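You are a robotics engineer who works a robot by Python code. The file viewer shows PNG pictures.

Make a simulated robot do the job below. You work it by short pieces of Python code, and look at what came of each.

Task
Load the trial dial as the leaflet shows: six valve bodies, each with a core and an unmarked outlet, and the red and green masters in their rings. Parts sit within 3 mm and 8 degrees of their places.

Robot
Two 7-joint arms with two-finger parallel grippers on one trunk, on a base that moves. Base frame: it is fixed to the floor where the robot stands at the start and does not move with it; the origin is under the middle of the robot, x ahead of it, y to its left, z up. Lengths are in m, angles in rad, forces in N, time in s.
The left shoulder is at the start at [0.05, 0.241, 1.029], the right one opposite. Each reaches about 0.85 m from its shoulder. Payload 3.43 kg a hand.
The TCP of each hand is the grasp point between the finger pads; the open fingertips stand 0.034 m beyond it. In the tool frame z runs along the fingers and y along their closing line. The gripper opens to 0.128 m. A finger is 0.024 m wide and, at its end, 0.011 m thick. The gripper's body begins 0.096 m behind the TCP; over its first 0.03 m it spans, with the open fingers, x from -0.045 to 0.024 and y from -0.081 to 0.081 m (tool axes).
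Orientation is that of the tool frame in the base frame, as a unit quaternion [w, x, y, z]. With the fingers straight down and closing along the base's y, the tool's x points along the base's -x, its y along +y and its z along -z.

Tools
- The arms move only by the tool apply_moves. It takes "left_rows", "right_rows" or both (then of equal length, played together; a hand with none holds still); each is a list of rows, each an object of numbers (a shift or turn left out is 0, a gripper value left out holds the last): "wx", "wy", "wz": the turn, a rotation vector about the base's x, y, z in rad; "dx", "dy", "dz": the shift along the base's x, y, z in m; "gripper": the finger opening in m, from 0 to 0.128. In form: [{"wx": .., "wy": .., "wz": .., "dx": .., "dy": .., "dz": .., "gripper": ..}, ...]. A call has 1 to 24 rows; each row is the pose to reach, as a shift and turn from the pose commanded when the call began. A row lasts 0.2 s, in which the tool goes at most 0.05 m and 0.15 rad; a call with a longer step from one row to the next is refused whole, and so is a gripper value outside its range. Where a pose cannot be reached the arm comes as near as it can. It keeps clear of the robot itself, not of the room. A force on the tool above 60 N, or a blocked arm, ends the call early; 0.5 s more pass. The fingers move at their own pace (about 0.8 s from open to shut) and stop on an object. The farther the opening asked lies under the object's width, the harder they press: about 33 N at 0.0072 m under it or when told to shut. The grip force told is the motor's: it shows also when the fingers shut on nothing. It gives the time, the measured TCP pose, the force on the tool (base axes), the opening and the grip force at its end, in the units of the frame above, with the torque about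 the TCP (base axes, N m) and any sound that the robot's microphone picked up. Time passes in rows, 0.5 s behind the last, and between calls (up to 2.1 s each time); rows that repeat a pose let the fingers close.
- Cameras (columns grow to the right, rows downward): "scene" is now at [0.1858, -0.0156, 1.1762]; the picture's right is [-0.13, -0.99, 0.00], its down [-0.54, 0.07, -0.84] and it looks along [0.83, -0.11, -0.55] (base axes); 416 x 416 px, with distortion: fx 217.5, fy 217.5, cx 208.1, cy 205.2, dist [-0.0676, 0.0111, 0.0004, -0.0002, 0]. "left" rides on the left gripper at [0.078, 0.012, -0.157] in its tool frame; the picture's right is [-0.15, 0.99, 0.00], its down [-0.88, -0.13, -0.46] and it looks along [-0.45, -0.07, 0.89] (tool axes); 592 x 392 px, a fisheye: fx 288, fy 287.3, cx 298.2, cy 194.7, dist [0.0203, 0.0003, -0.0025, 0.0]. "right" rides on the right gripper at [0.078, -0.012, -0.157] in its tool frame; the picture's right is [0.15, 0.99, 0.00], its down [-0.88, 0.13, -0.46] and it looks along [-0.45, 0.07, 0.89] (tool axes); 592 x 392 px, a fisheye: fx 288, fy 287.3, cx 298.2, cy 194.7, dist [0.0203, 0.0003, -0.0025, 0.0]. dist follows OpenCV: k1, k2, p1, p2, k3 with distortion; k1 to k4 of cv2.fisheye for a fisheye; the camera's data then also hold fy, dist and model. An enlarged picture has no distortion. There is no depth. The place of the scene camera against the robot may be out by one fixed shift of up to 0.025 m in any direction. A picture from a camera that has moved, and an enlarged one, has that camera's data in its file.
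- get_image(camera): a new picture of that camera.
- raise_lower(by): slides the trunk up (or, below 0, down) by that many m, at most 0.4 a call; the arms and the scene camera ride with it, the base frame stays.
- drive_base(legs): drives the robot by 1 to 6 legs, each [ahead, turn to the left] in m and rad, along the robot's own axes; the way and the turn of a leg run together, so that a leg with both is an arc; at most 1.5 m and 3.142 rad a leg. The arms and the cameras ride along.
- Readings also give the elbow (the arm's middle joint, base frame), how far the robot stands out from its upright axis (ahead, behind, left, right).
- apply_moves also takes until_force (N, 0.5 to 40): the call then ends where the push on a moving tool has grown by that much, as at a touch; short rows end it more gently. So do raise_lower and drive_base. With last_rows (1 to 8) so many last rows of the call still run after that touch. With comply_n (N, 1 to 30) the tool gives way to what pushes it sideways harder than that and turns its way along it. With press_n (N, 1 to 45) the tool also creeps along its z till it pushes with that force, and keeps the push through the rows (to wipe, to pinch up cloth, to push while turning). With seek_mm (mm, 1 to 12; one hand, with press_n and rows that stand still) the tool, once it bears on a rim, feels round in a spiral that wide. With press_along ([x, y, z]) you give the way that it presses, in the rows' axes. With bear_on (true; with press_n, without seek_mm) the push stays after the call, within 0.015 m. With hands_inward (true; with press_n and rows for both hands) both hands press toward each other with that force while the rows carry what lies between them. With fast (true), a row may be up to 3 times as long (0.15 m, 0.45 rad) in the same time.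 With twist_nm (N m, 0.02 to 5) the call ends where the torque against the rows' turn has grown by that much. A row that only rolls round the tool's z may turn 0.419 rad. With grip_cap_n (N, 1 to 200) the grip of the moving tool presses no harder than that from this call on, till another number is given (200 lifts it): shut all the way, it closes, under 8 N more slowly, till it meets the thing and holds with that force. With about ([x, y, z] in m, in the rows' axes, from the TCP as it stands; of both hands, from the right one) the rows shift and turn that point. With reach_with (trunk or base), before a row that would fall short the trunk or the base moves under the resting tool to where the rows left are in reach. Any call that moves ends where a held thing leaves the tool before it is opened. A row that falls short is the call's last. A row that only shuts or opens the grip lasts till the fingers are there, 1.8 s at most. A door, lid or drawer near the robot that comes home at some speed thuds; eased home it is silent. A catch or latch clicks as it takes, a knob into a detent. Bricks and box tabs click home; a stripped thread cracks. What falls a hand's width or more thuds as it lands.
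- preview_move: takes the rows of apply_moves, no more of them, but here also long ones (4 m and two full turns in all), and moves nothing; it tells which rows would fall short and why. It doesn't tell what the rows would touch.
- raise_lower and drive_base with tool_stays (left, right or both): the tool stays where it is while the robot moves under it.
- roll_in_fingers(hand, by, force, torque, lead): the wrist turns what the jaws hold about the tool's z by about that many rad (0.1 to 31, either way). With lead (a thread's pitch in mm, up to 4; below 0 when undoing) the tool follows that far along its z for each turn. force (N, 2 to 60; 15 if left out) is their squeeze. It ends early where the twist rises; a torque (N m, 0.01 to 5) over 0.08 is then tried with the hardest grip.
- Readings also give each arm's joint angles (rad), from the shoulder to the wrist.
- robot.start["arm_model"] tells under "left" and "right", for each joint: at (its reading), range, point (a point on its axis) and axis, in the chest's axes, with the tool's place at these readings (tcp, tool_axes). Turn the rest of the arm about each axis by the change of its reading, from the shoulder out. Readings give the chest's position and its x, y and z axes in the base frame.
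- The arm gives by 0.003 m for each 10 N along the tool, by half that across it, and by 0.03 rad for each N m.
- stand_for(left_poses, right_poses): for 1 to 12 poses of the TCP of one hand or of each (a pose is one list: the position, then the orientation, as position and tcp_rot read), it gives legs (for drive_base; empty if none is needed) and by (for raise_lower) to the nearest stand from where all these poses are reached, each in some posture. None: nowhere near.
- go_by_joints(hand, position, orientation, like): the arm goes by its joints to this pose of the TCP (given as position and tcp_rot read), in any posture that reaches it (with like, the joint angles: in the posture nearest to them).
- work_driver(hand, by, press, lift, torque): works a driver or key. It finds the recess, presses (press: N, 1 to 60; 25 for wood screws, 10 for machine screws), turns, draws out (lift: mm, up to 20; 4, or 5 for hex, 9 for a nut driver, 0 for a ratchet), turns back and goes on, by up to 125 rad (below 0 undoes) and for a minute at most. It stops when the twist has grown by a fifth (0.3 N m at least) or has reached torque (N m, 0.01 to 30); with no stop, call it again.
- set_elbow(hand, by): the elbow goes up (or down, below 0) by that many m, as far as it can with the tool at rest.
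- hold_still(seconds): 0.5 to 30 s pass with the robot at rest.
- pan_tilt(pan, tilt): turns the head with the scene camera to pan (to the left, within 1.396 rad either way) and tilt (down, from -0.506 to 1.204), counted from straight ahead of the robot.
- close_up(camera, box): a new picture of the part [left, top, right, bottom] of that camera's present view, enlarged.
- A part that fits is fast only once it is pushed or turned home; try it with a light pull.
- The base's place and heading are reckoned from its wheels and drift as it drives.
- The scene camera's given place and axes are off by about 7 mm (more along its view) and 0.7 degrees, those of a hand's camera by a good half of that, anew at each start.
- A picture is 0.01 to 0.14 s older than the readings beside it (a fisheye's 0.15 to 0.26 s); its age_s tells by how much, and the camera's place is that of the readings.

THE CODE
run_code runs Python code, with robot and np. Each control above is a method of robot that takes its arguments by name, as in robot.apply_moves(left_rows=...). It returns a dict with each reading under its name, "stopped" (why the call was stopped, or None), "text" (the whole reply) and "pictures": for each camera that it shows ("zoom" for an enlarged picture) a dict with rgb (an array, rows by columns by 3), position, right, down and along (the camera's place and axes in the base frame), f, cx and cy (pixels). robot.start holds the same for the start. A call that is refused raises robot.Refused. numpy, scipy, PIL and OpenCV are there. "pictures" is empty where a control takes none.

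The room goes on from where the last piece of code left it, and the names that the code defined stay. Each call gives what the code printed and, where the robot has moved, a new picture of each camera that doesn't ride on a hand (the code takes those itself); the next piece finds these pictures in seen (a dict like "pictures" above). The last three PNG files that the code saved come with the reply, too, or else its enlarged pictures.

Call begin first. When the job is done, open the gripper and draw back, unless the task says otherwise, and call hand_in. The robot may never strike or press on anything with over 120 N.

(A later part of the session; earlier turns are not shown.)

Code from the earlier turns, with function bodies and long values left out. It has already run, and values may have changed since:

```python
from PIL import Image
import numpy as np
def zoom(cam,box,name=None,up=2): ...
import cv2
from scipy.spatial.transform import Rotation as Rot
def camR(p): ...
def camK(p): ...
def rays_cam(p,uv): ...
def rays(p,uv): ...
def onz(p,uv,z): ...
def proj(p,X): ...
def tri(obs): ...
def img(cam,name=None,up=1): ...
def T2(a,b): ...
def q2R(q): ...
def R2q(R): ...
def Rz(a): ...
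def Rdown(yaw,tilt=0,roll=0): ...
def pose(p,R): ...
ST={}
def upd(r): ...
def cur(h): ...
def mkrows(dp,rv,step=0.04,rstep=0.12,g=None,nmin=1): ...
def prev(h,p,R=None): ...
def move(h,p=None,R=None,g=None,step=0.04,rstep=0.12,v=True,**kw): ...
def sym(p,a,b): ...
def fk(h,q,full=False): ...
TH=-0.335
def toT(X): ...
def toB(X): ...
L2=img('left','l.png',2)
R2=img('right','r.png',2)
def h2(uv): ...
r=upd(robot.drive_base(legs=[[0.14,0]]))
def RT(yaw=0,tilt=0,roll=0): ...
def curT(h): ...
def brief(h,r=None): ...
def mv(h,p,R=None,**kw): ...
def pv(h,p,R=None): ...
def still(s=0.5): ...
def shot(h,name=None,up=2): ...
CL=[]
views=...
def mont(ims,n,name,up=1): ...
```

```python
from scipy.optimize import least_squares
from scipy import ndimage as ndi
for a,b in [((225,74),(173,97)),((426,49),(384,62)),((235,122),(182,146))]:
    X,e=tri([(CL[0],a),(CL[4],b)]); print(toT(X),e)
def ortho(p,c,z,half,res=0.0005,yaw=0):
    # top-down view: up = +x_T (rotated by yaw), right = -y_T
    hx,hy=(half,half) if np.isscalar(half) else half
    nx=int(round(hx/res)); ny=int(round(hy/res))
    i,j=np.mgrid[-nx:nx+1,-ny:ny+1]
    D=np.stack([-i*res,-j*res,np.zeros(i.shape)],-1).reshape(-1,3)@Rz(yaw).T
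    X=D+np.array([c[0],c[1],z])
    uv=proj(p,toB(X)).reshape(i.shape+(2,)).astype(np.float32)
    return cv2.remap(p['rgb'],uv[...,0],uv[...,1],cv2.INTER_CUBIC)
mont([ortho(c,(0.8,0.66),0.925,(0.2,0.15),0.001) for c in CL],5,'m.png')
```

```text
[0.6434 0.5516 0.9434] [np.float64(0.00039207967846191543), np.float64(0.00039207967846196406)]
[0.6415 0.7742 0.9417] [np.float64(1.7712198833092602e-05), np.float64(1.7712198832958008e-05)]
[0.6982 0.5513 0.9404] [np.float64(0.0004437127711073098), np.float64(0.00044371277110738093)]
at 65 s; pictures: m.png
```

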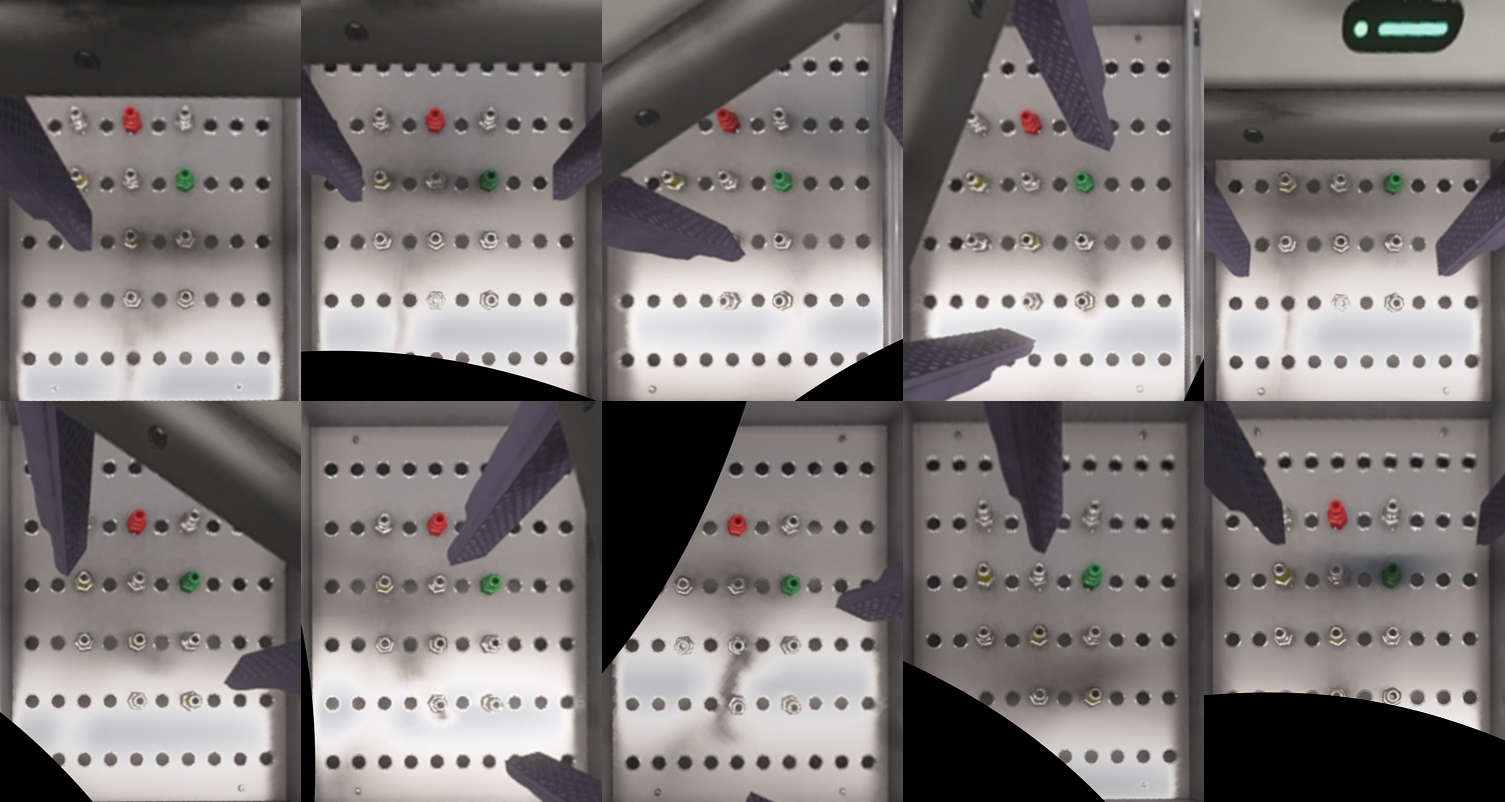

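```python
def gmask(cam):
    m=np.ones((392,592),np.uint8)
    if cam=='left':
        polys=[[(0,392),(90,295),(110,262),(170,190),(203,163),(215,163),(222,192),(188,260),(300,251),(420,232),(380,172),(380,138),(396,138),(430,160),(505,220),(592,392)]]
    else:
        polys=[[(0,392),(40,250),(70,222),(150,155),(188,134),(204,136),(204,172),(157,238),(300,260),(408,268),(372,192),(378,160),(394,162),(428,192),(495,270),(592,392)]]
    for p_ in polys: cv2.fillPoly(m,[np.array(p_,np.int32)],0)
    return cv2.erode(m,np.ones((5,5),np.uint8))
GM={c:gmask(c) for c in('left','right')}
HE={'left':np.zeros(6),'right':np.zeros(6)}
def fix(p,he=None,cam=None):
    he=HE[cam or p['cam']] if he is None else he
    q=dict(p); R=camR(p); R2_=R@Rot.from_rotvec(he[:3]).as_matrix()
    q['position']=np.array(p['position'])+R@he[3:6]; q['right'],q['down'],q['along']=R2_.T
    return q
occ={(1,3),(1,5),(2,3),(2,5),(2,7),(3,3),(3,5),(3,7),(4,3),(4,5),(4,7)}
def gridpt(g,i,j): 
    return np.array([g[0],g[1],g[2]])+Rz(g[3])@np.array([i*g[4],j*g[5],0])
def detect_holes(p,g,rad=0.006):
    out=[]
    for i in range(6):
        for j in range(10):
            if (i,j) in occ: continue
            X=gridpt(g,i,j); ring=X+np.array([[np.cos(a),np.sin(a),0] for a in np.arange(8)*np.pi/4])*0.011
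            uv=proj(p,toB(ring))
            if (uv<2).any() or (uv[:,0]>589).any() or (uv[:,1]>389).any(): continue
            if not GM[p['cam']][uv[:,1].astype(int),uv[:,0].astype(int)].all(): continue
            d=toB(X)-p['position']; 
            if -d[2]/np.linalg.norm(d)<0.85: continue
            res=0.00025; o=ortho(p,X,X[2],0.013,res).astype(np.float32).mean(2)
            n=o.shape[0]//2; yy,xx=np.mgrid[-32:33,-32:33]; rr=np.hypot(yy,xx)*res
            ker=np.where(rr<rad-0.0005,-1.,0.)+np.where((rr>rad+0.0003)&(rr<rad+0.0019),1.,0.)
            ker=np.clip((rr-rad)/0.001,-1,1)*(rr<rad+0.002)*(rr>rad-0.002)
            ker-=ker[ker!=0].mean()*(ker!=0)
            s=cv2.matchTemplate(o,ker.astype(np.float32),cv2.TM_CCORR); a,b=np.unravel_index(s.argmax(),s.shape)
            if a in(0,s.shape[0]-1) or b in(0,s.shape[1]-1): continue
            da=0.5*(s[a-1,b]-s[a+1,b])/(s[a-1,b]-2*s[a,b]+s[a+1,b]); db=0.5*(s[a,b-1]-s[a,b+1])/(s[a,b-1]-2*s[a,b]+s[a,b+1])
            Y=X+np.array([-(a+da+32-n)*res,-(b+db+32-n)*res,0])
            out.append((i,j,proj(p,toB(Y))[0]))
    return out
g=np.array([0.6425,0.5515,0.941,0.0,0.056,0.0248])
for it in range(2):
    OB=[detect_holes(fix(c),g) for c in CL]
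    def resid(x):
        rs=[]
        for c,ob in zip(CL,OB):
            if not ob: continue
            q=fix(c,x[:6]); X=np.array([gridpt(x[6:12],i,j) for i,j,_ in ob]); rs.append((proj(q,toB(X))-np.array([o[2] for o in ob])).ravel())
        return np.concatenate(rs)
    s=least_squares(resid,np.r_[HE['left'],g],loss='soft_l1',f_scale=0.5,x_scale=0.001)
    HE['left']=s.x[:6]; g=s.x[6:]
    print([len(o) for o in OB],s.x,np.sqrt(np.mean(s.fun**2)))
i0=0
for ob in OB:
    e=s.fun[i0:i0+2*len(ob)].reshape(-1,2); i0+=2*len(ob); print(e.mean(0),e.std(0))
```

```text
[28, 22, 20, 23, 25, 22, 28, 33, 14, 11] [-0.0104 -0.0034  0.0021  0.0012  0.0003 -0.0074  0.6427  0.5493  0.9406  0.0011  0.0569  0.0253] 0.545899181774799
[28, 23, 21, 22, 26, 22, 27, 31, 14, 11] [-0.0099 -0.0037  0.0016  0.0013  0.0004 -0.0073  0.6428  0.5493  0.9406  0.0014  0.0569  0.0253] 0.5579100089301419
[0.1106 0.2389] [0.1227 0.126 ]
[ 0.219  -0.4509] [0.1832 0.229 ]
[-0.2789 -0.5107] [0.206  0.3335]
[-0.5021  0.1474] [0.3526 0.1819]
[1.2762 0.1093] [0.2355 0.2776]
[-0.7082 -0.3778] [0.4332 0.3246]
[0.0731 0.4525] [0.2333 0.2753]
[-0.0208 -0.1421] [0.3654 0.3375]
[-0.348   1.1154] [0.459 0.204]
[ 0.2615 -0.3253] [0.2529 0.1316]
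at 65 s; pictures: none, as the robot has not moved
```

```python
MOUNT={}
def est_mount(C):
    Rs=Rot.from_matrix([c['tR'].T@camR(c) for c in C]); ts=np.array([c['tR'].T@(c['position']-c['tcp']) for c in C])
    print(ts.mean(0),ts.std(0),(Rs*Rs.mean().inv()).as_rotvec().std(0)); return Rs.mean().as_matrix(),ts.mean(0)
MOUNT['left']=est_mount(CL); print(MOUNT['left'][0].T)
def toolpose(p):
    Rm,tm=MOUNT[p['cam']]; R=camR(p)@Rm.T; return np.array(p['position'])-R@tm,R
def zshot(h,box,name=None,up=2):
    z=dict(zoom(h,box,name,up)); z['cam']=h; z['gap']=ST[h+'_finger_gap']; return z
mv('left',[0.80,0.655,1.03],RT(),g=0.03); still(1.0)
A=shot('left','l.png'); 
Z=zshot('left',[230,100,380,250],'z.png',1.5); print(Z['rgb'].shape,{k:v for k,v in Z.items() if k!='rgb'}); print({k:v for k,v in A.items() if k!='rgb'})
from PIL import ImageDraw
def draw(p,pts,name=None,up=2,lines=[],col=(255,0,0)):
    im=Image.fromarray(p['rgb']).resize((int(p['rgb'].shape[1]*up),int(p['rgb'].shape[0]*up)),Image.LANCZOS); d=ImageDraw.Draw(im)
    if len(pts):
      for u,v in (proj(p,pts)+0.5)*up-0.5: d.line([u-4,v,u+4,v],fill=col); d.line([u,v-4,u,v+4],fill=col)
    for L in lines:
        uv=(proj(p,L)+0.5)*up-0.5; d.line([tuple(x) for x in uv],fill=(0,255,255))
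    if name: im.save(name)
    return im
def fingerlines(p,gap=None):
    t,R=toolpose(p); g_=(p['gap'] if gap is None else gap)/2
    return [np.array([[.012,s*g_,0.0],[.012,s*g_,.034],[-.012,s*g_,.034],[-.012,s*g_,0]])@R.T+t for s in(1,-1)]+[np.array([[.012,s*g_,.034],[.012,s*(g_+.011),.034]])@R.T+t for s in(1,-1)]
im=draw(fix(Z),[],'z2.png',2,fingerlines(Z))
```

```text
[ 0.0786  0.0114 -0.1577] [0.0009 0.0008 0.0009] [0.001  0.0012 0.0011]
[[-0.1455  0.9894 -0.0006]
 [-0.8806 -0.1298 -0.4558]
 [-0.451  -0.0657  0.8901]]
left t 65.8 pT [0.7989 0.6554 1.0284] z [-0.001 -0.006 -1.   ] yaw -0.003 FT [-0.7 -0.9 -0.3] gap 0.0306 gf 0.1 q [1.937, 0.815, -1.983, 1.377, 1.847, -1.484, 0.499] stopped None
(592, 592, 3) {'position': array([0.8987, 0.3933, 1.1869]), 'right': array([ 0.4643,  0.8856, -0.0034]), 'down': array([ 0.7876, -0.4112,  0.4588]), 'along': array([ 0.4049, -0.2157, -0.8885]), 'f': 1072.9, 'cx': 267.8, 'cy': 376.8, 'age_s': 0.223, 'cam': 'left', 'gap': 0.0306}
{'position': array([0.8987, 0.3933, 1.1869]), 'right': array([ 0.4643,  0.8856, -0.0034]), 'down': array([ 0.7876, -0.4112,  0.4588]), 'along': array([ 0.4049, -0.2157, -0.8885]), 'f': 288.0, 'cx': 298.2, 'cy': 194.7, 'fy': 287.3, 'dist': array([ 0.0203,  0.0003, -0.0025,  0.    ]), 'model': 'fisheye', 'age_s': 0.223, 'cam': 'left', 'tcp': array([0.9694, 0.3565, 1.0286]), 'tR': array([[-0.9442,  0.3293,  0.0013],
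       [ 0.3293,  0.9442, -0.0043],
       [-0.0026, -0.0036, -1.    ]]), 'gap': 0.0306, 'q': [1.937, 0.813, -1.983, 1.377, 1.845, -1.482, 0.501]}
at 67 s; pictures: scene, l.png, z.png, z2.png
```

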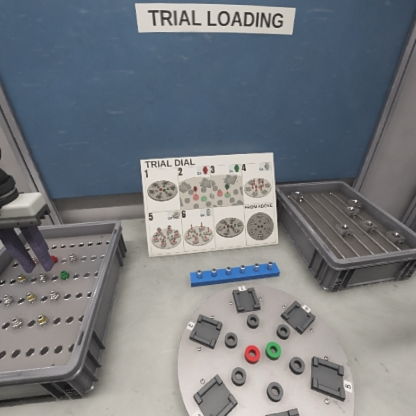

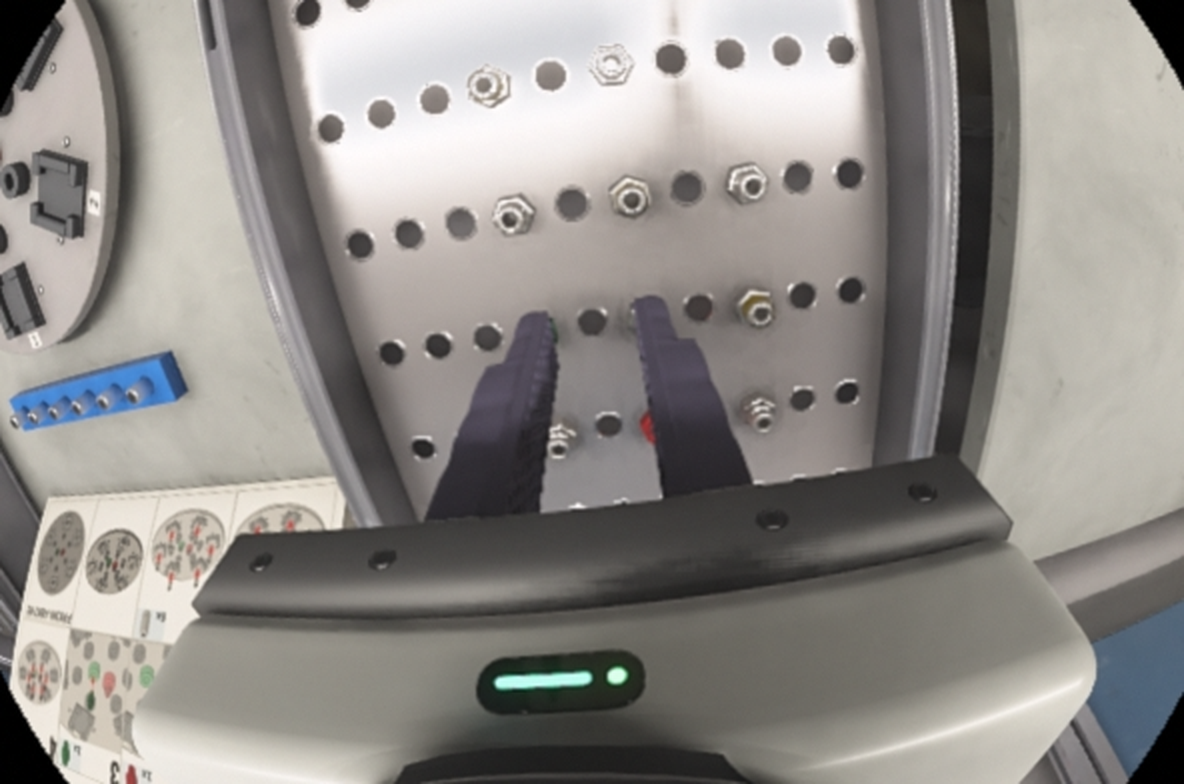

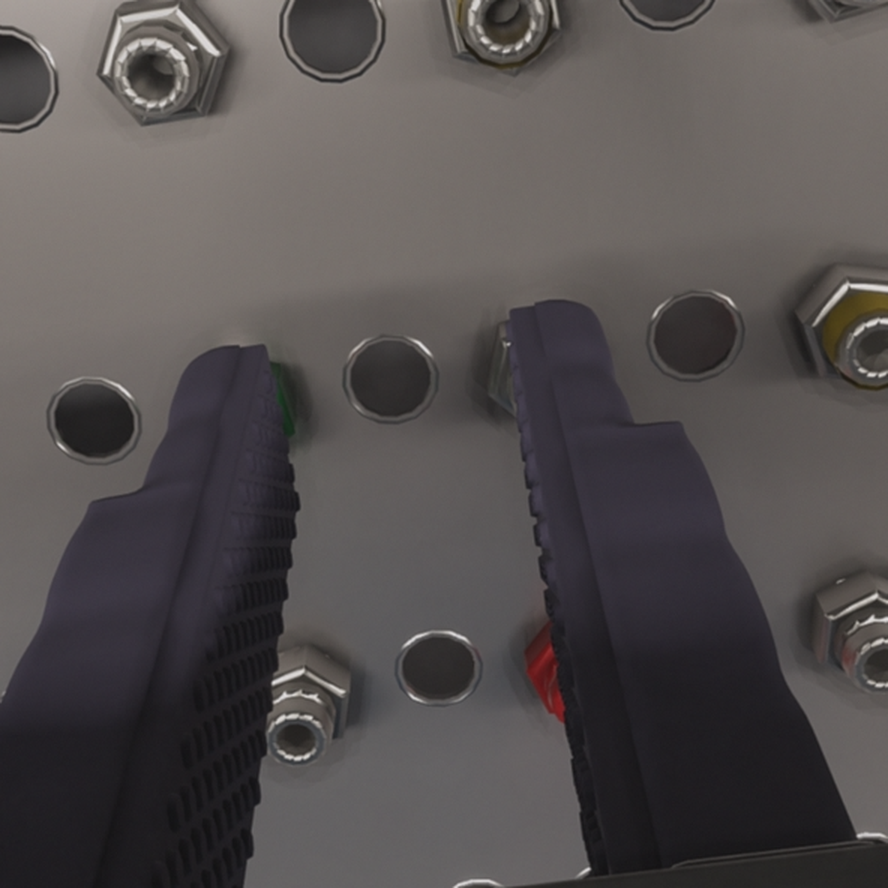

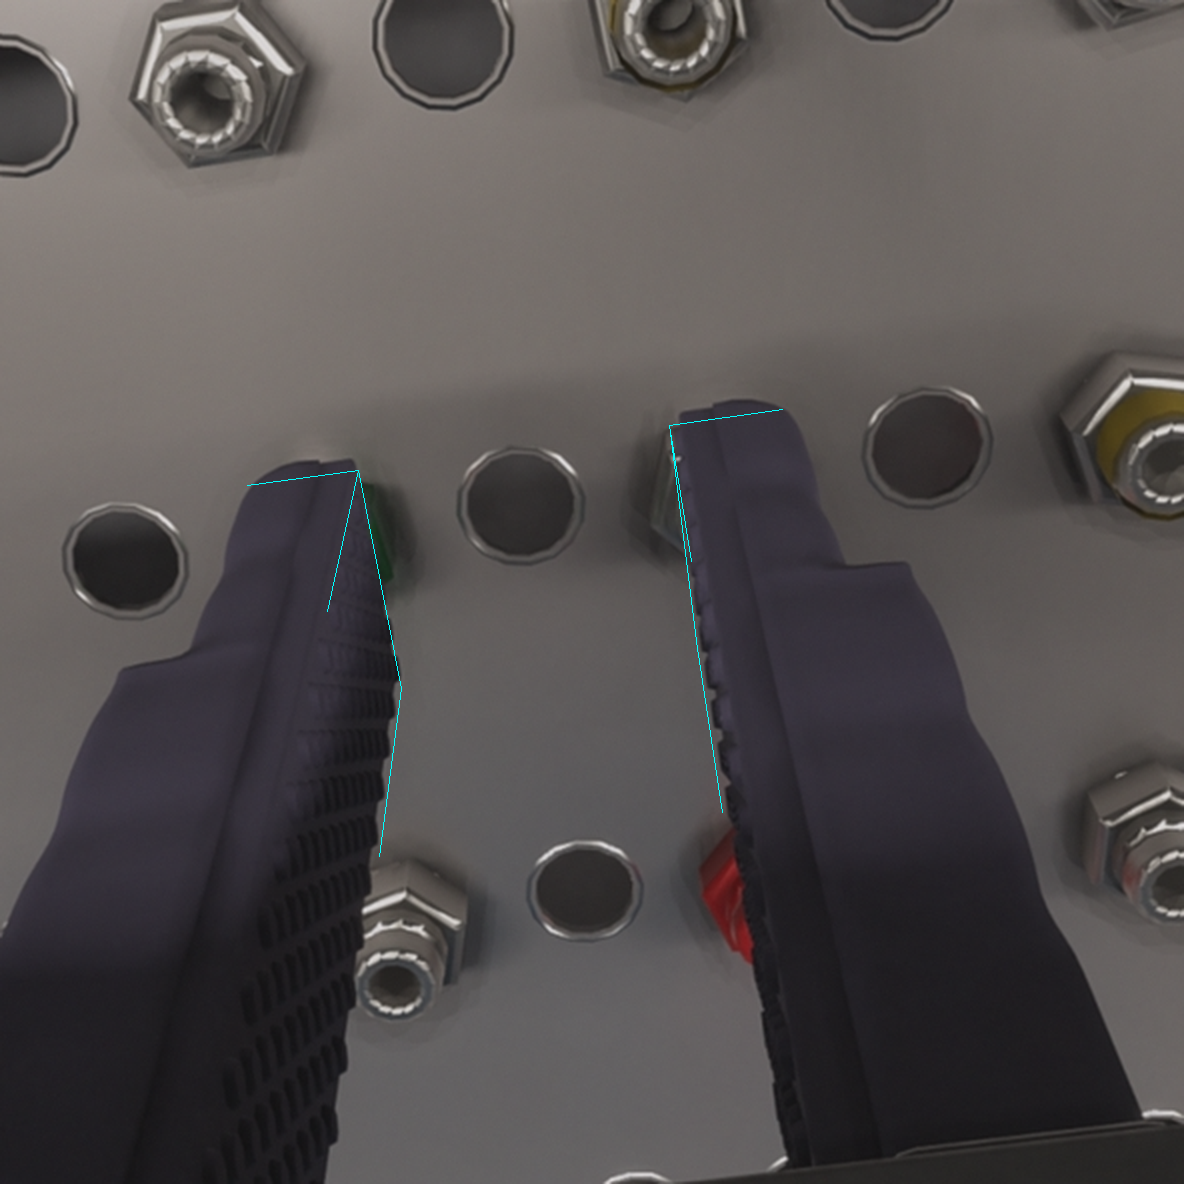

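```python
ref=None
for i in range(6):
    still(0.7); z=zshot('left',[250,60,350,160]); 
    gI=cv2.cvtColor(z['rgb'],cv2.COLOR_RGB2GRAY).astype(np.float32)[:400]
    if ref is None: ref=gI
    sh,_=cv2.phaseCorrelate(ref,gI)
    print(ST['time'],ST['left_position'],toolpose(z)[0],z['along'],'shift mm',np.array(sh)/z['f']*240,'pred',(proj(fix(z),toB(gridpt(g,2,5)))/z['f']*240)[0],ST['chest position'])
```

```text
67.5 [0.9694, 0.3565, 1.0286] [0.9694 0.3558 1.0296] [ 0.405  -0.2157 -0.8884] shift mm [0. 0.] pred [59.7209 38.2514] [0.3567, 0.2251, 1.2123]
68.2 [0.9694, 0.3566, 1.0286] [0.9694 0.3559 1.0295] [ 0.405  -0.2157 -0.8884] shift mm [-0.0291  0.0107] pred [59.6383 38.3213] [0.3567, 0.2251, 1.2123]
68.9 [0.9694, 0.3565, 1.0286] [0.9694 0.3559 1.0296] [ 0.405  -0.2157 -0.8884] shift mm [-0.021   0.0012] pred [59.6317 38.2999] [0.3567, 0.2251, 1.2123]
69.6 [0.9694, 0.3565, 1.0286] [0.9694 0.3559 1.0296] [ 0.405  -0.2157 -0.8884] shift mm [-0.0097 -0.0026] pred [59.6317 38.2999] [0.3567, 0.2251, 1.2123]
70.3 [0.9694, 0.3565, 1.0286] [0.9694 0.3559 1.0296] [ 0.405  -0.2157 -0.8884] shift mm [-0.012 -0.   ] pred [59.6335 38.3056] [0.3567, 0.2251, 1.2123]
71.0 [0.9694, 0.3565, 1.0286] [0.9694 0.3559 1.0296] [ 0.405  -0.2157 -0.8884] shift mm [-0.0092  0.0035] pred [59.6335 38.3056] [0.3567, 0.2251, 1.2123]
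at 71 s; pictures: scene, 122_zoom.png, 124_zoom.png, 126_zoom.png
```

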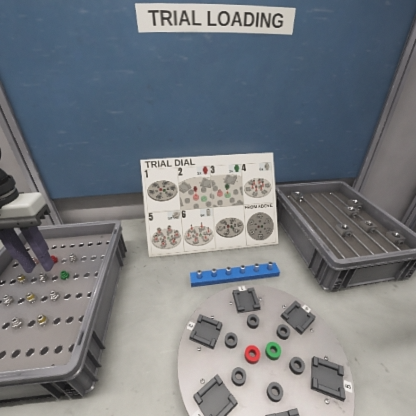

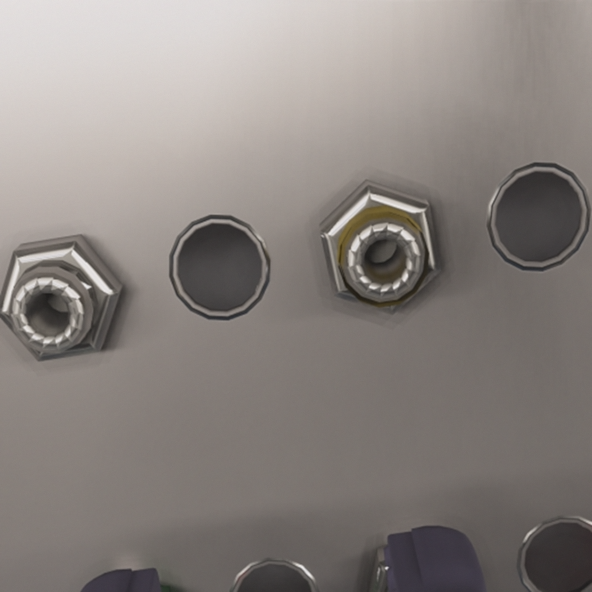

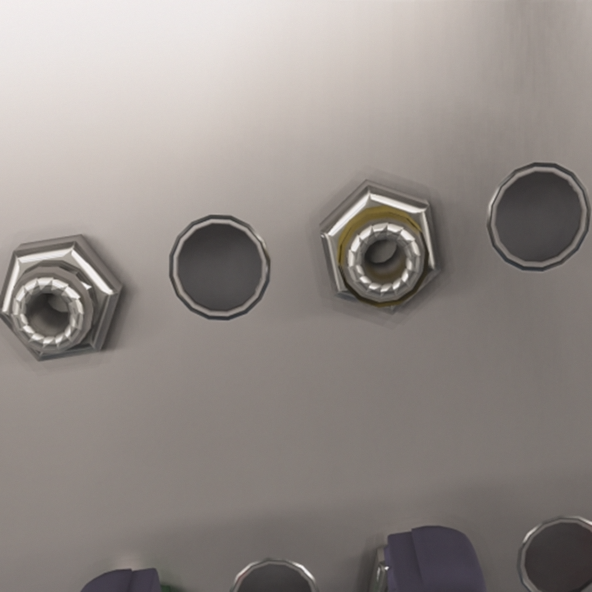

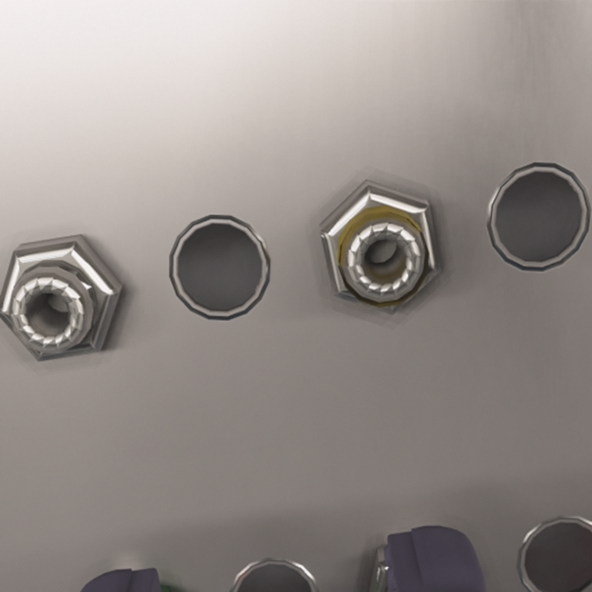

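```python
z=zoom('scene',[238,206,282,250],'a.png',2.5)
z=zoom('scene',[207,209,251,253],'b.png',2.5)
z=zoom('scene',[160,205,220,255],'c.png',2.5)
```

```text
at 71 s; pictures: a.png, b.png, c.png
```

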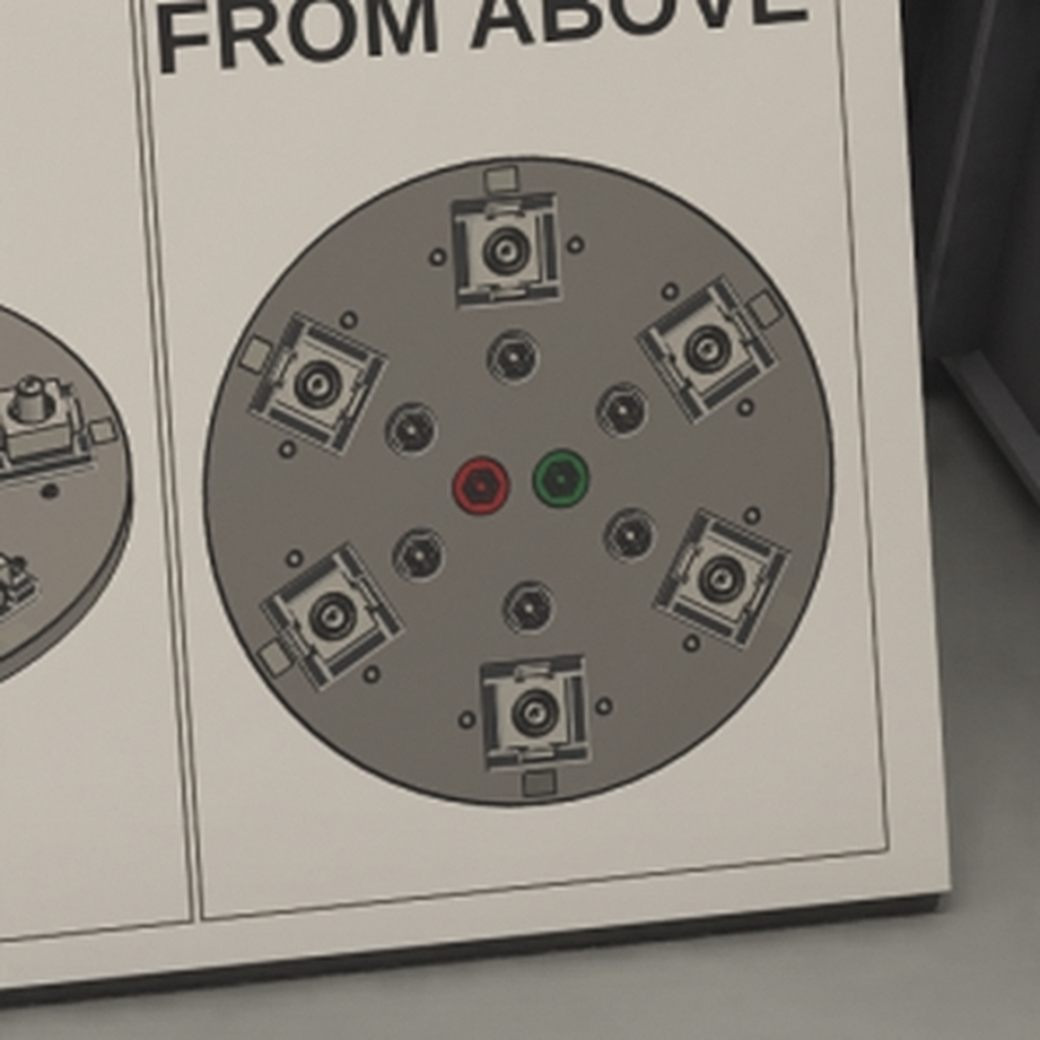

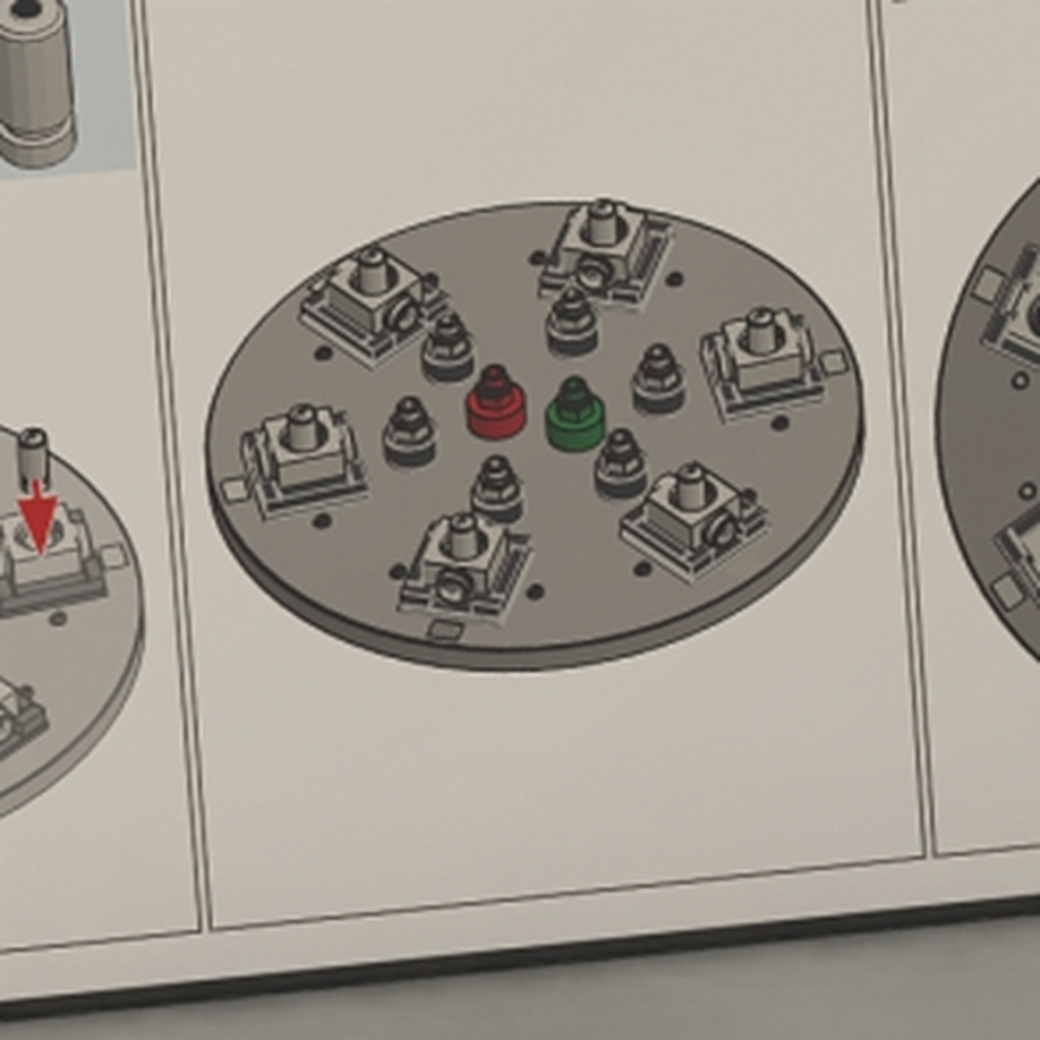

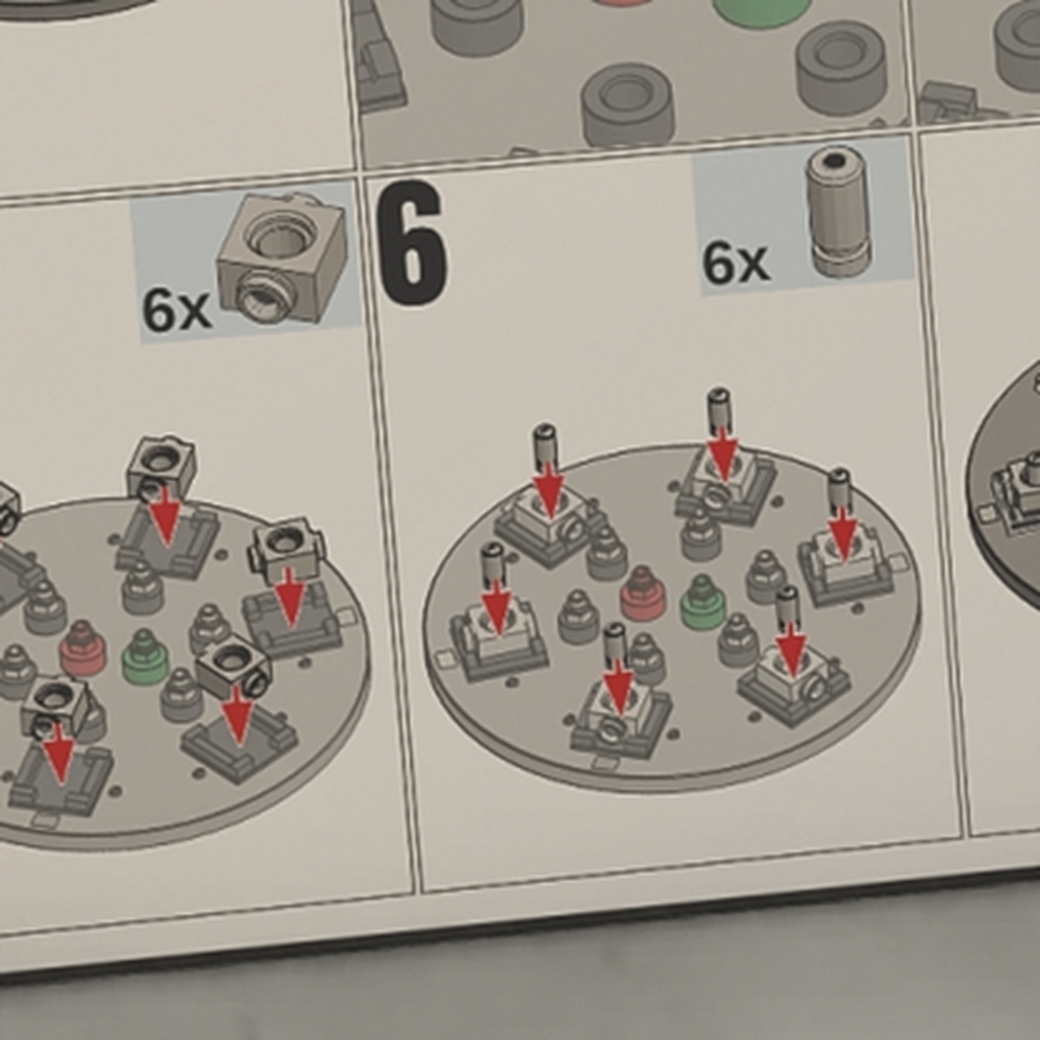

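```python
def zat(h,X,size=100,name=None,up=1.5):
    # zoom centred on table-frame point X
    p=fix(shot(h)); u,v=proj(p,toB(X))[0]; u=np.clip(u,size/2,592-size/2); v=np.clip(v,size/2,392-size/2)
    return zshot(h,[u-size/2,v-size/2,u+size/2,v+size/2],name,up)
mv('left',[0.72,0.60,1.08],RT(),g=0.128)
DV=[]
for p,y,t in [([0.62,0.20,1.00],0,0),([0.60,0.20,0.98],-0.9,0),([0.62,0.21,1.00],-1.8,0),([0.61,0.19,0.98],0.9,0),([0.58,0.20,0.97],0,0.35),([0.66,0.20,1.0],0,0)]:
    s=pv('left',p,RT(y,t))
    if 'every row' not in s: print(p,y,t,s); continue
    if not DV: mv('left',[0.62,0.30,1.08],RT())
    mv('left',p,RT(y,t)); still(); DV.append((shot('left'),zat('left',[0.609,0.197,0.89],190)))
mont([d[1]['rgb'] for d in DV],3,'m.png')
```

```text
left t 72.3 pT [0.7201 0.5998 1.0821] z [-0.003  0.004 -1.   ] yaw 0.001 FT [-1.5  0.4 -1.2] gap 0.1276 gf 0.0 q [2.115, 0.892, -1.95, 1.747, 1.906, -1.574, 0.792] stopped None
left t 74.5 pT [0.6182 0.3004 1.0766] z [-0.003  0.004 -1.   ] yaw 0.001 FT [-0.2 -0.5 -0.2] gap 0.1276 gf 0.0 q [2.103, 0.136, -1.782, 1.745, 2.079, -1.375, 1.503] stopped None
left t 75.8 pT [0.6226 0.1989 1.0002] z [ 0.002  0.    -1.   ] yaw 0.001 FT [ 0.4  0.4 -0.2] gap 0.1276 gf 0.1 q [1.944, -0.204, -1.852, 1.447, 1.995, -1.285, 1.539] stopped None
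left t 78.3 pT [0.6002 0.2003 0.9794] z [-0.004  0.001 -1.   ] yaw -0.908 FT [-0.4  0.5  0.9] gap 0.1276 gf 0.1 q [1.845, -0.188, -1.803, 1.524, 1.869, -1.311, 0.735] stopped None
left t 80.9 pT [0.6209 0.2104 0.9999] z [ 0.004 -0.001 -1.   ] yaw -1.799 FT [ 1.   0.1 -0.1] gap 0.1276 gf 0.0 q [1.817, -0.138, -1.728, 1.497, 1.829, -1.403, -0.201] stopped None
left t 86.3 pT [0.6086 0.1909 0.9797] z [ 0.003 -0.    -1.   ] yaw 0.907 FT [-0.3 -0.3 -0.6] gap 0.1276 gf 0.1 q [2.005, -0.278, -1.962, 1.452, 2.089, -1.159, 2.44] stopped None
left t 89.1 pT [0.5801 0.1998 0.9703] z [ 0.342 -0.002 -0.94 ] yaw -0.002 FT [ 0.2  0.5 -0.6] gap 0.1276 gf 0.0 q [1.908, -0.281, -1.82, 1.78, 1.506, -1.332, 2.07] stopped None
left t 90.5 pT [0.6602 0.2001 0.9995] z [-0.011  0.004 -1.   ] yaw -0.001 FT [ 0.5 -0.  -0.4] gap 0.1276 gf 0.1 q [1.766, -0.187, -1.712, 1.293, 1.813, -1.463, 1.454] stopped None
at 91 s; pictures: scene, m.png
```

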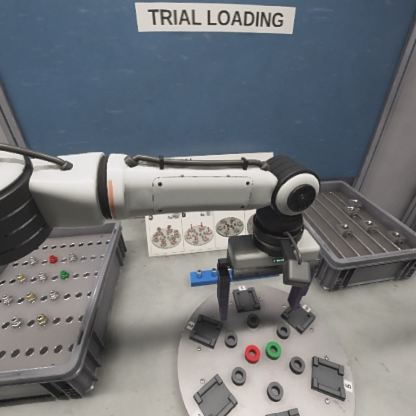

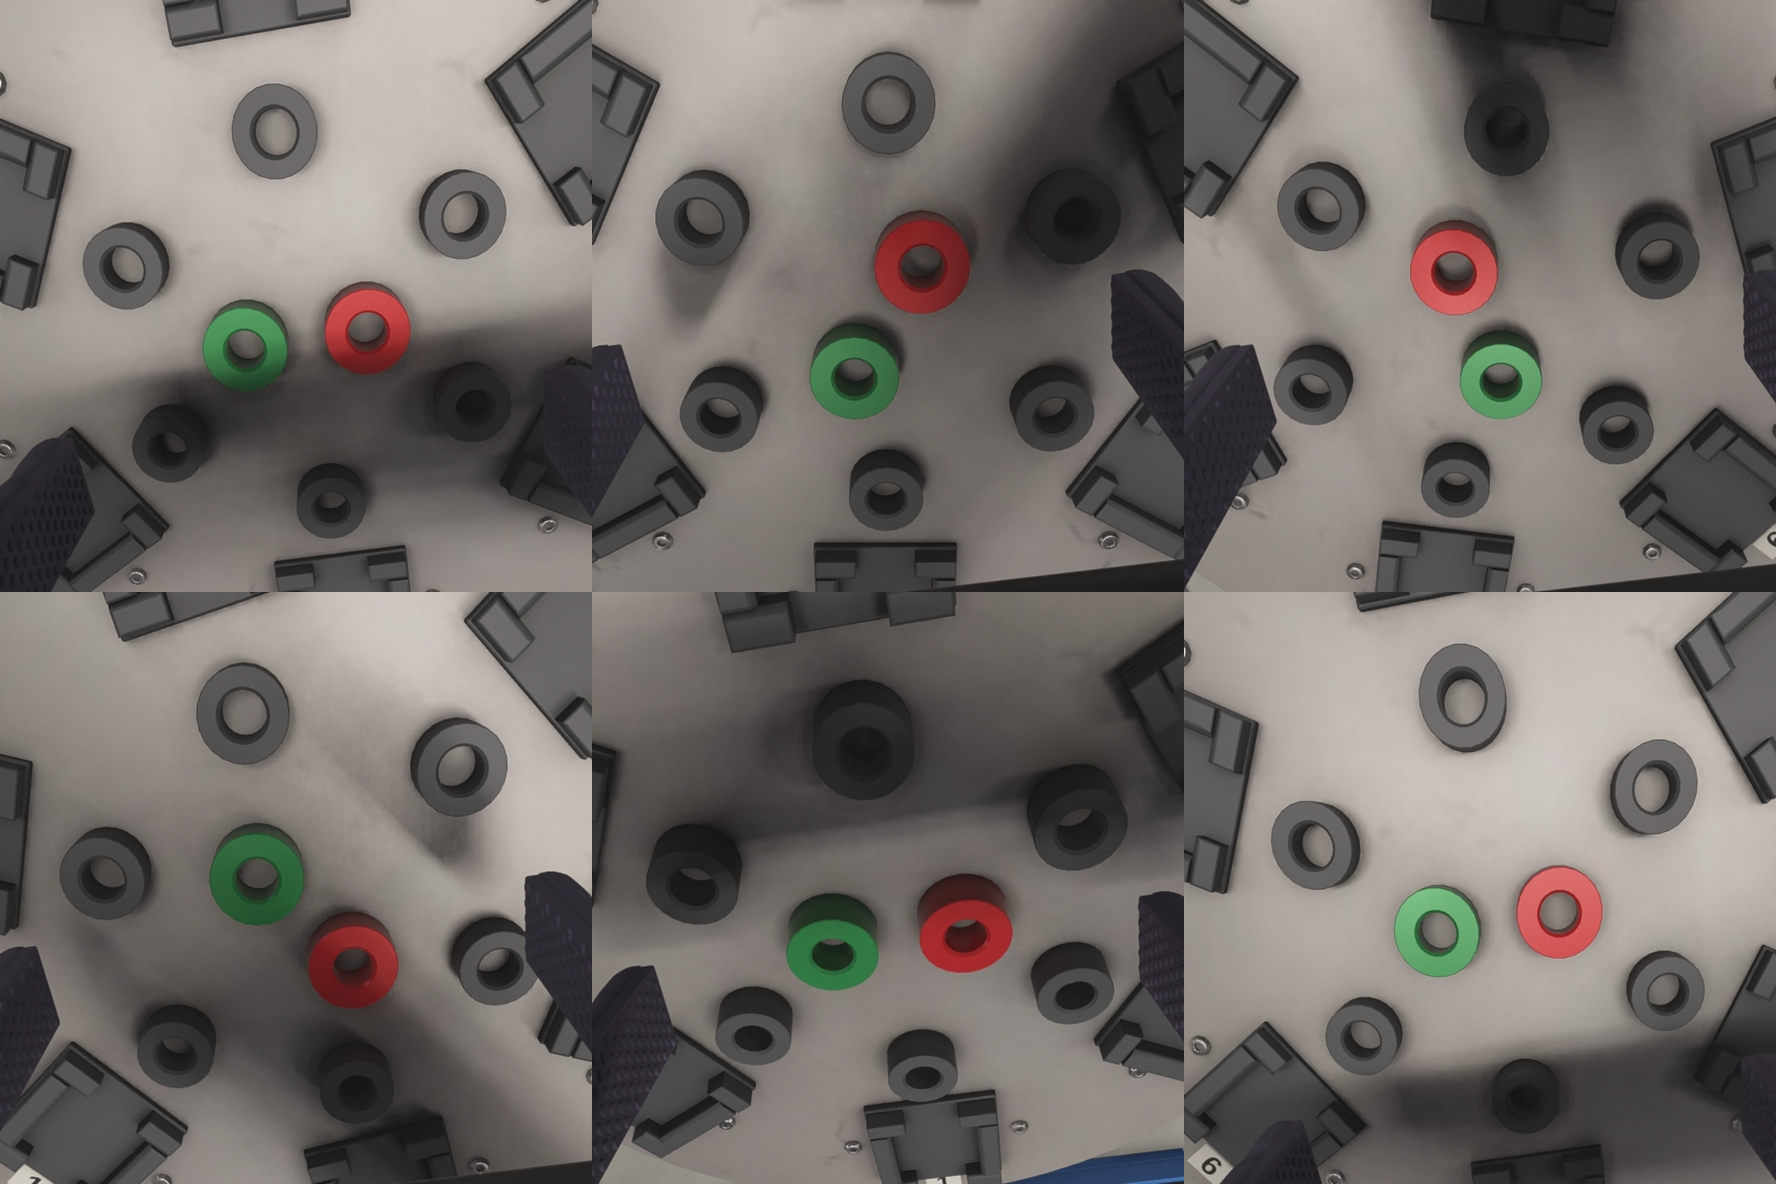

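```python
def orthof(p,c,z,half,res):
    o=ortho(p,c,z,half,res).astype(np.float32); return np.log(o+12)
def circ_score_fit(p,c,z,radii,search=0.003,res=0.0001,wts=None,ret=False,cap=0.06,arc=None):
    R_=max(radii); half=R_+search+0.001
    o=orthof(p,c,z,half,res); o=cv2.GaussianBlur(o,(0,0),1.5)
    gx=cv2.Sobel(o,cv2.CV_32F,1,0)/8; gy=cv2.Sobel(o,cv2.CV_32F,0,1)/8
    n=o.shape[0]//2; ang=np.arange(0,2*np.pi,2*np.pi/120); ca,sa=np.cos(ang),np.sin(ang)
    wts=wts or [1]*len(radii)
    def sc(dx,dy,radii=radii):
        dx=np.atleast_1d(dx)[:,None];dy=np.atleast_1d(dy)[:,None];t=0
        for r_,w in zip(radii,wts):
            X=(n+dx+ca*r_/res).astype(np.float32);Y=(n+dy+sa*r_/res).astype(np.float32)
            a=cv2.remap(gx,X,Y,cv2.INTER_LINEAR);b=cv2.remap(gy,X,Y,cv2.INTER_LINEAR)
            gr=np.abs(a*ca[None,:,None]+b*sa[None,:,None]).mean(2)-0.7*np.abs(-a*sa[None,:,None]+b*ca[None,:,None]).mean(2)
            t=t+w*np.tanh(gr/cap).mean(1)
        return t
    s_=int(search/res); yy,xx=np.mgrid[-s_:s_+1,-s_:s_+1]; v=sc(xx.ravel(),yy.ravel()); i=v.argmax(); x0,y0=xx.ravel()[i],yy.ravel()[i]
    yy,xx=np.mgrid[-1:1.01:.2,-1:1.01:.2]; v=sc(x0+xx.ravel(),y0+yy.ravel()); i=v.argmax(); x0+=xx.ravel()[i]; y0+=yy.ravel()[i]
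    out=np.array([c[0]-y0*res,c[1]-x0*res,z])
    if ret:
        rs=np.arange(0.002,R_+0.0008,0.0001); return out,v.max(),rs,np.array([sc(x0,y0,[r_])[0] for r_ in rs])
    return out,v.max()
def peaks(rs,v,th=0.1): return [(round(rs[i]*1000,1),round(float(v[i]),2)) for i in range(1,len(v)-1) if v[i]>v[i-1] and v[i]>=v[i+1] and v[i]>th]
# rough triangulation by eye
red=[(367,331),(922-592,266),(1453-1184,272),(353,966-592),(965-592,934-592),(1559-1184,912-592)]
grn=[(245,348),(854-592,377),(1501-1184,381),(256,878-592),(832-592,955-592),(1436-1184,931-592)]
for L in(red,grn):
    X,e=tri([(fix(d[1]),uv) for d,uv in zip(DV,L)]); print(toT(X),np.round(e,4))
    c=toT(X); o,s,rs,v=circ_score_fit(fix(DV[0][1]),c,c[2],[0.014],ret=True); print(o,s,peaks(rs,v))
c=toT(onz(fix(DV[0][1]),(274,131),c[2]))[0]; o,s,rs,v=circ_score_fit(fix(DV[0][1]),c,c[2],[0.013],ret=True); print(o,s,peaks(rs,v))
```

```text
[0.6073 0.2203 0.9076] [0.0013 0.0008 0.0003 0.0014 0.0012 0.0014]
[0.609  0.22   0.9076] 0.479492964849432 [(np.float64(3.2), 0.23), (np.float64(3.9), 0.14), (np.float64(4.2), 0.13), (np.float64(4.8), 0.11), (np.float64(5.3), 0.1), (np.float64(6.7), 0.66), (np.float64(7.5), 0.7), (np.float64(14.2), 0.53), (np.float64(14.5), 0.59)]
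[0.6071 0.1785 0.9081] [0.001  0.0008 0.0006 0.0018 0.0015 0.0017]
[0.6059 0.1795 0.9081] 0.4523477207926247 [(np.float64(3.8), 0.27), (np.float64(4.5), 0.33), (np.float64(5.9), 0.47), (np.float64(6.6), 0.21), (np.float64(11.0), 0.18), (np.float64(13.4), 0.21), (np.float64(14.0), 0.45)]
[0.5447 0.1993 0.9081] 0.888796538077752 [(np.float64(4.8), 0.12), (np.float64(5.9), 0.5), (np.float64(6.5), 0.67), (np.float64(7.5), 0.89), (np.float64(12.4), 0.47), (np.float64(12.9), 0.9)]
at 91 s; pictures: none, as the robot has not moved
```

```python
DC=np.array([0.6072,0.1995]); 
def ringpos(d,k_):  # d=(x,y,z,yaw,Rr,Rm)
    if k_=='r': v=[0,d[5],0]
    elif k_=='g': v=[0,-d[5],0]
    else: a=(k_-1)*np.pi/3; v=[d[4]*np.cos(a),d[4]*np.sin(a),0]
    return np.array(d[:3])+Rz(d[3])@np.array(v)
D=np.array([0.6072,0.1995,0.908,0,0.0625,0.021])
mont([ortho(fix(d[1]),D[:2],D[2],0.085,0.0003) for d in DV],3,'m.png')
for vi in (0,5):
  for k_ in ['r','g',4,3,5]:
    o,s,rs,v=circ_score_fit(fix(DV[vi][1]),ringpos(D,k_),D[2],[0.0075,0.0145 if k_ in('r','g') else 0.013],ret=True); print(k_,o,round(s,2),[(float(a),b) for a,b in peaks(rs,v,0.3)])
```

```text
r [0.6089 0.22   0.908 ] 1.3 [(6.7, 0.66), (7.5, 0.71), (14.2, 0.54), (14.5, 0.59)]
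g [0.6089 0.1779 0.908 ] 1.18 [(6.8, 0.44), (7.5, 0.73), (14.3, 0.5)]
4 [0.5448 0.1993 0.908 ] 1.78 [(5.9, 0.49), (6.5, 0.67), (7.5, 0.89), (12.4, 0.47), (12.9, 0.9)]
3 [0.5769 0.2546 0.908 ] 1.68 [(6.5, 0.59), (7.5, 0.87), (12.9, 0.85)]
5 [0.5766 0.1436 0.908 ] 1.61 [(6.5, 0.57), (7.5, 0.8), (12.9, 0.84)]
r [0.6065 0.2211 0.908 ] 1.66 [(5.1, 0.35), (6.7, 0.81), (7.4, 0.96), (13.9, 0.59), (14.5, 0.72)]
g [0.6064 0.1794 0.908 ] 1.56 [(6.7, 0.61), (7.4, 0.95), (14.0, 0.62), (14.5, 0.61)]
4 [0.543  0.2005 0.908 ] 1.57 [(4.6, 0.31), (6.5, 0.74), (7.5, 0.87), (12.4, 0.56), (12.8, 0.81)]
3 [0.5749 0.2555 0.908 ] 1.59 [(6.5, 0.67), (7.4, 0.88), (12.7, 0.88)]
5 [0.5745 0.1453 0.908 ] 1.55 [(6.5, 0.64), (7.5, 0.84), (12.8, 0.85)]
at 91 s; pictures: m.png
```

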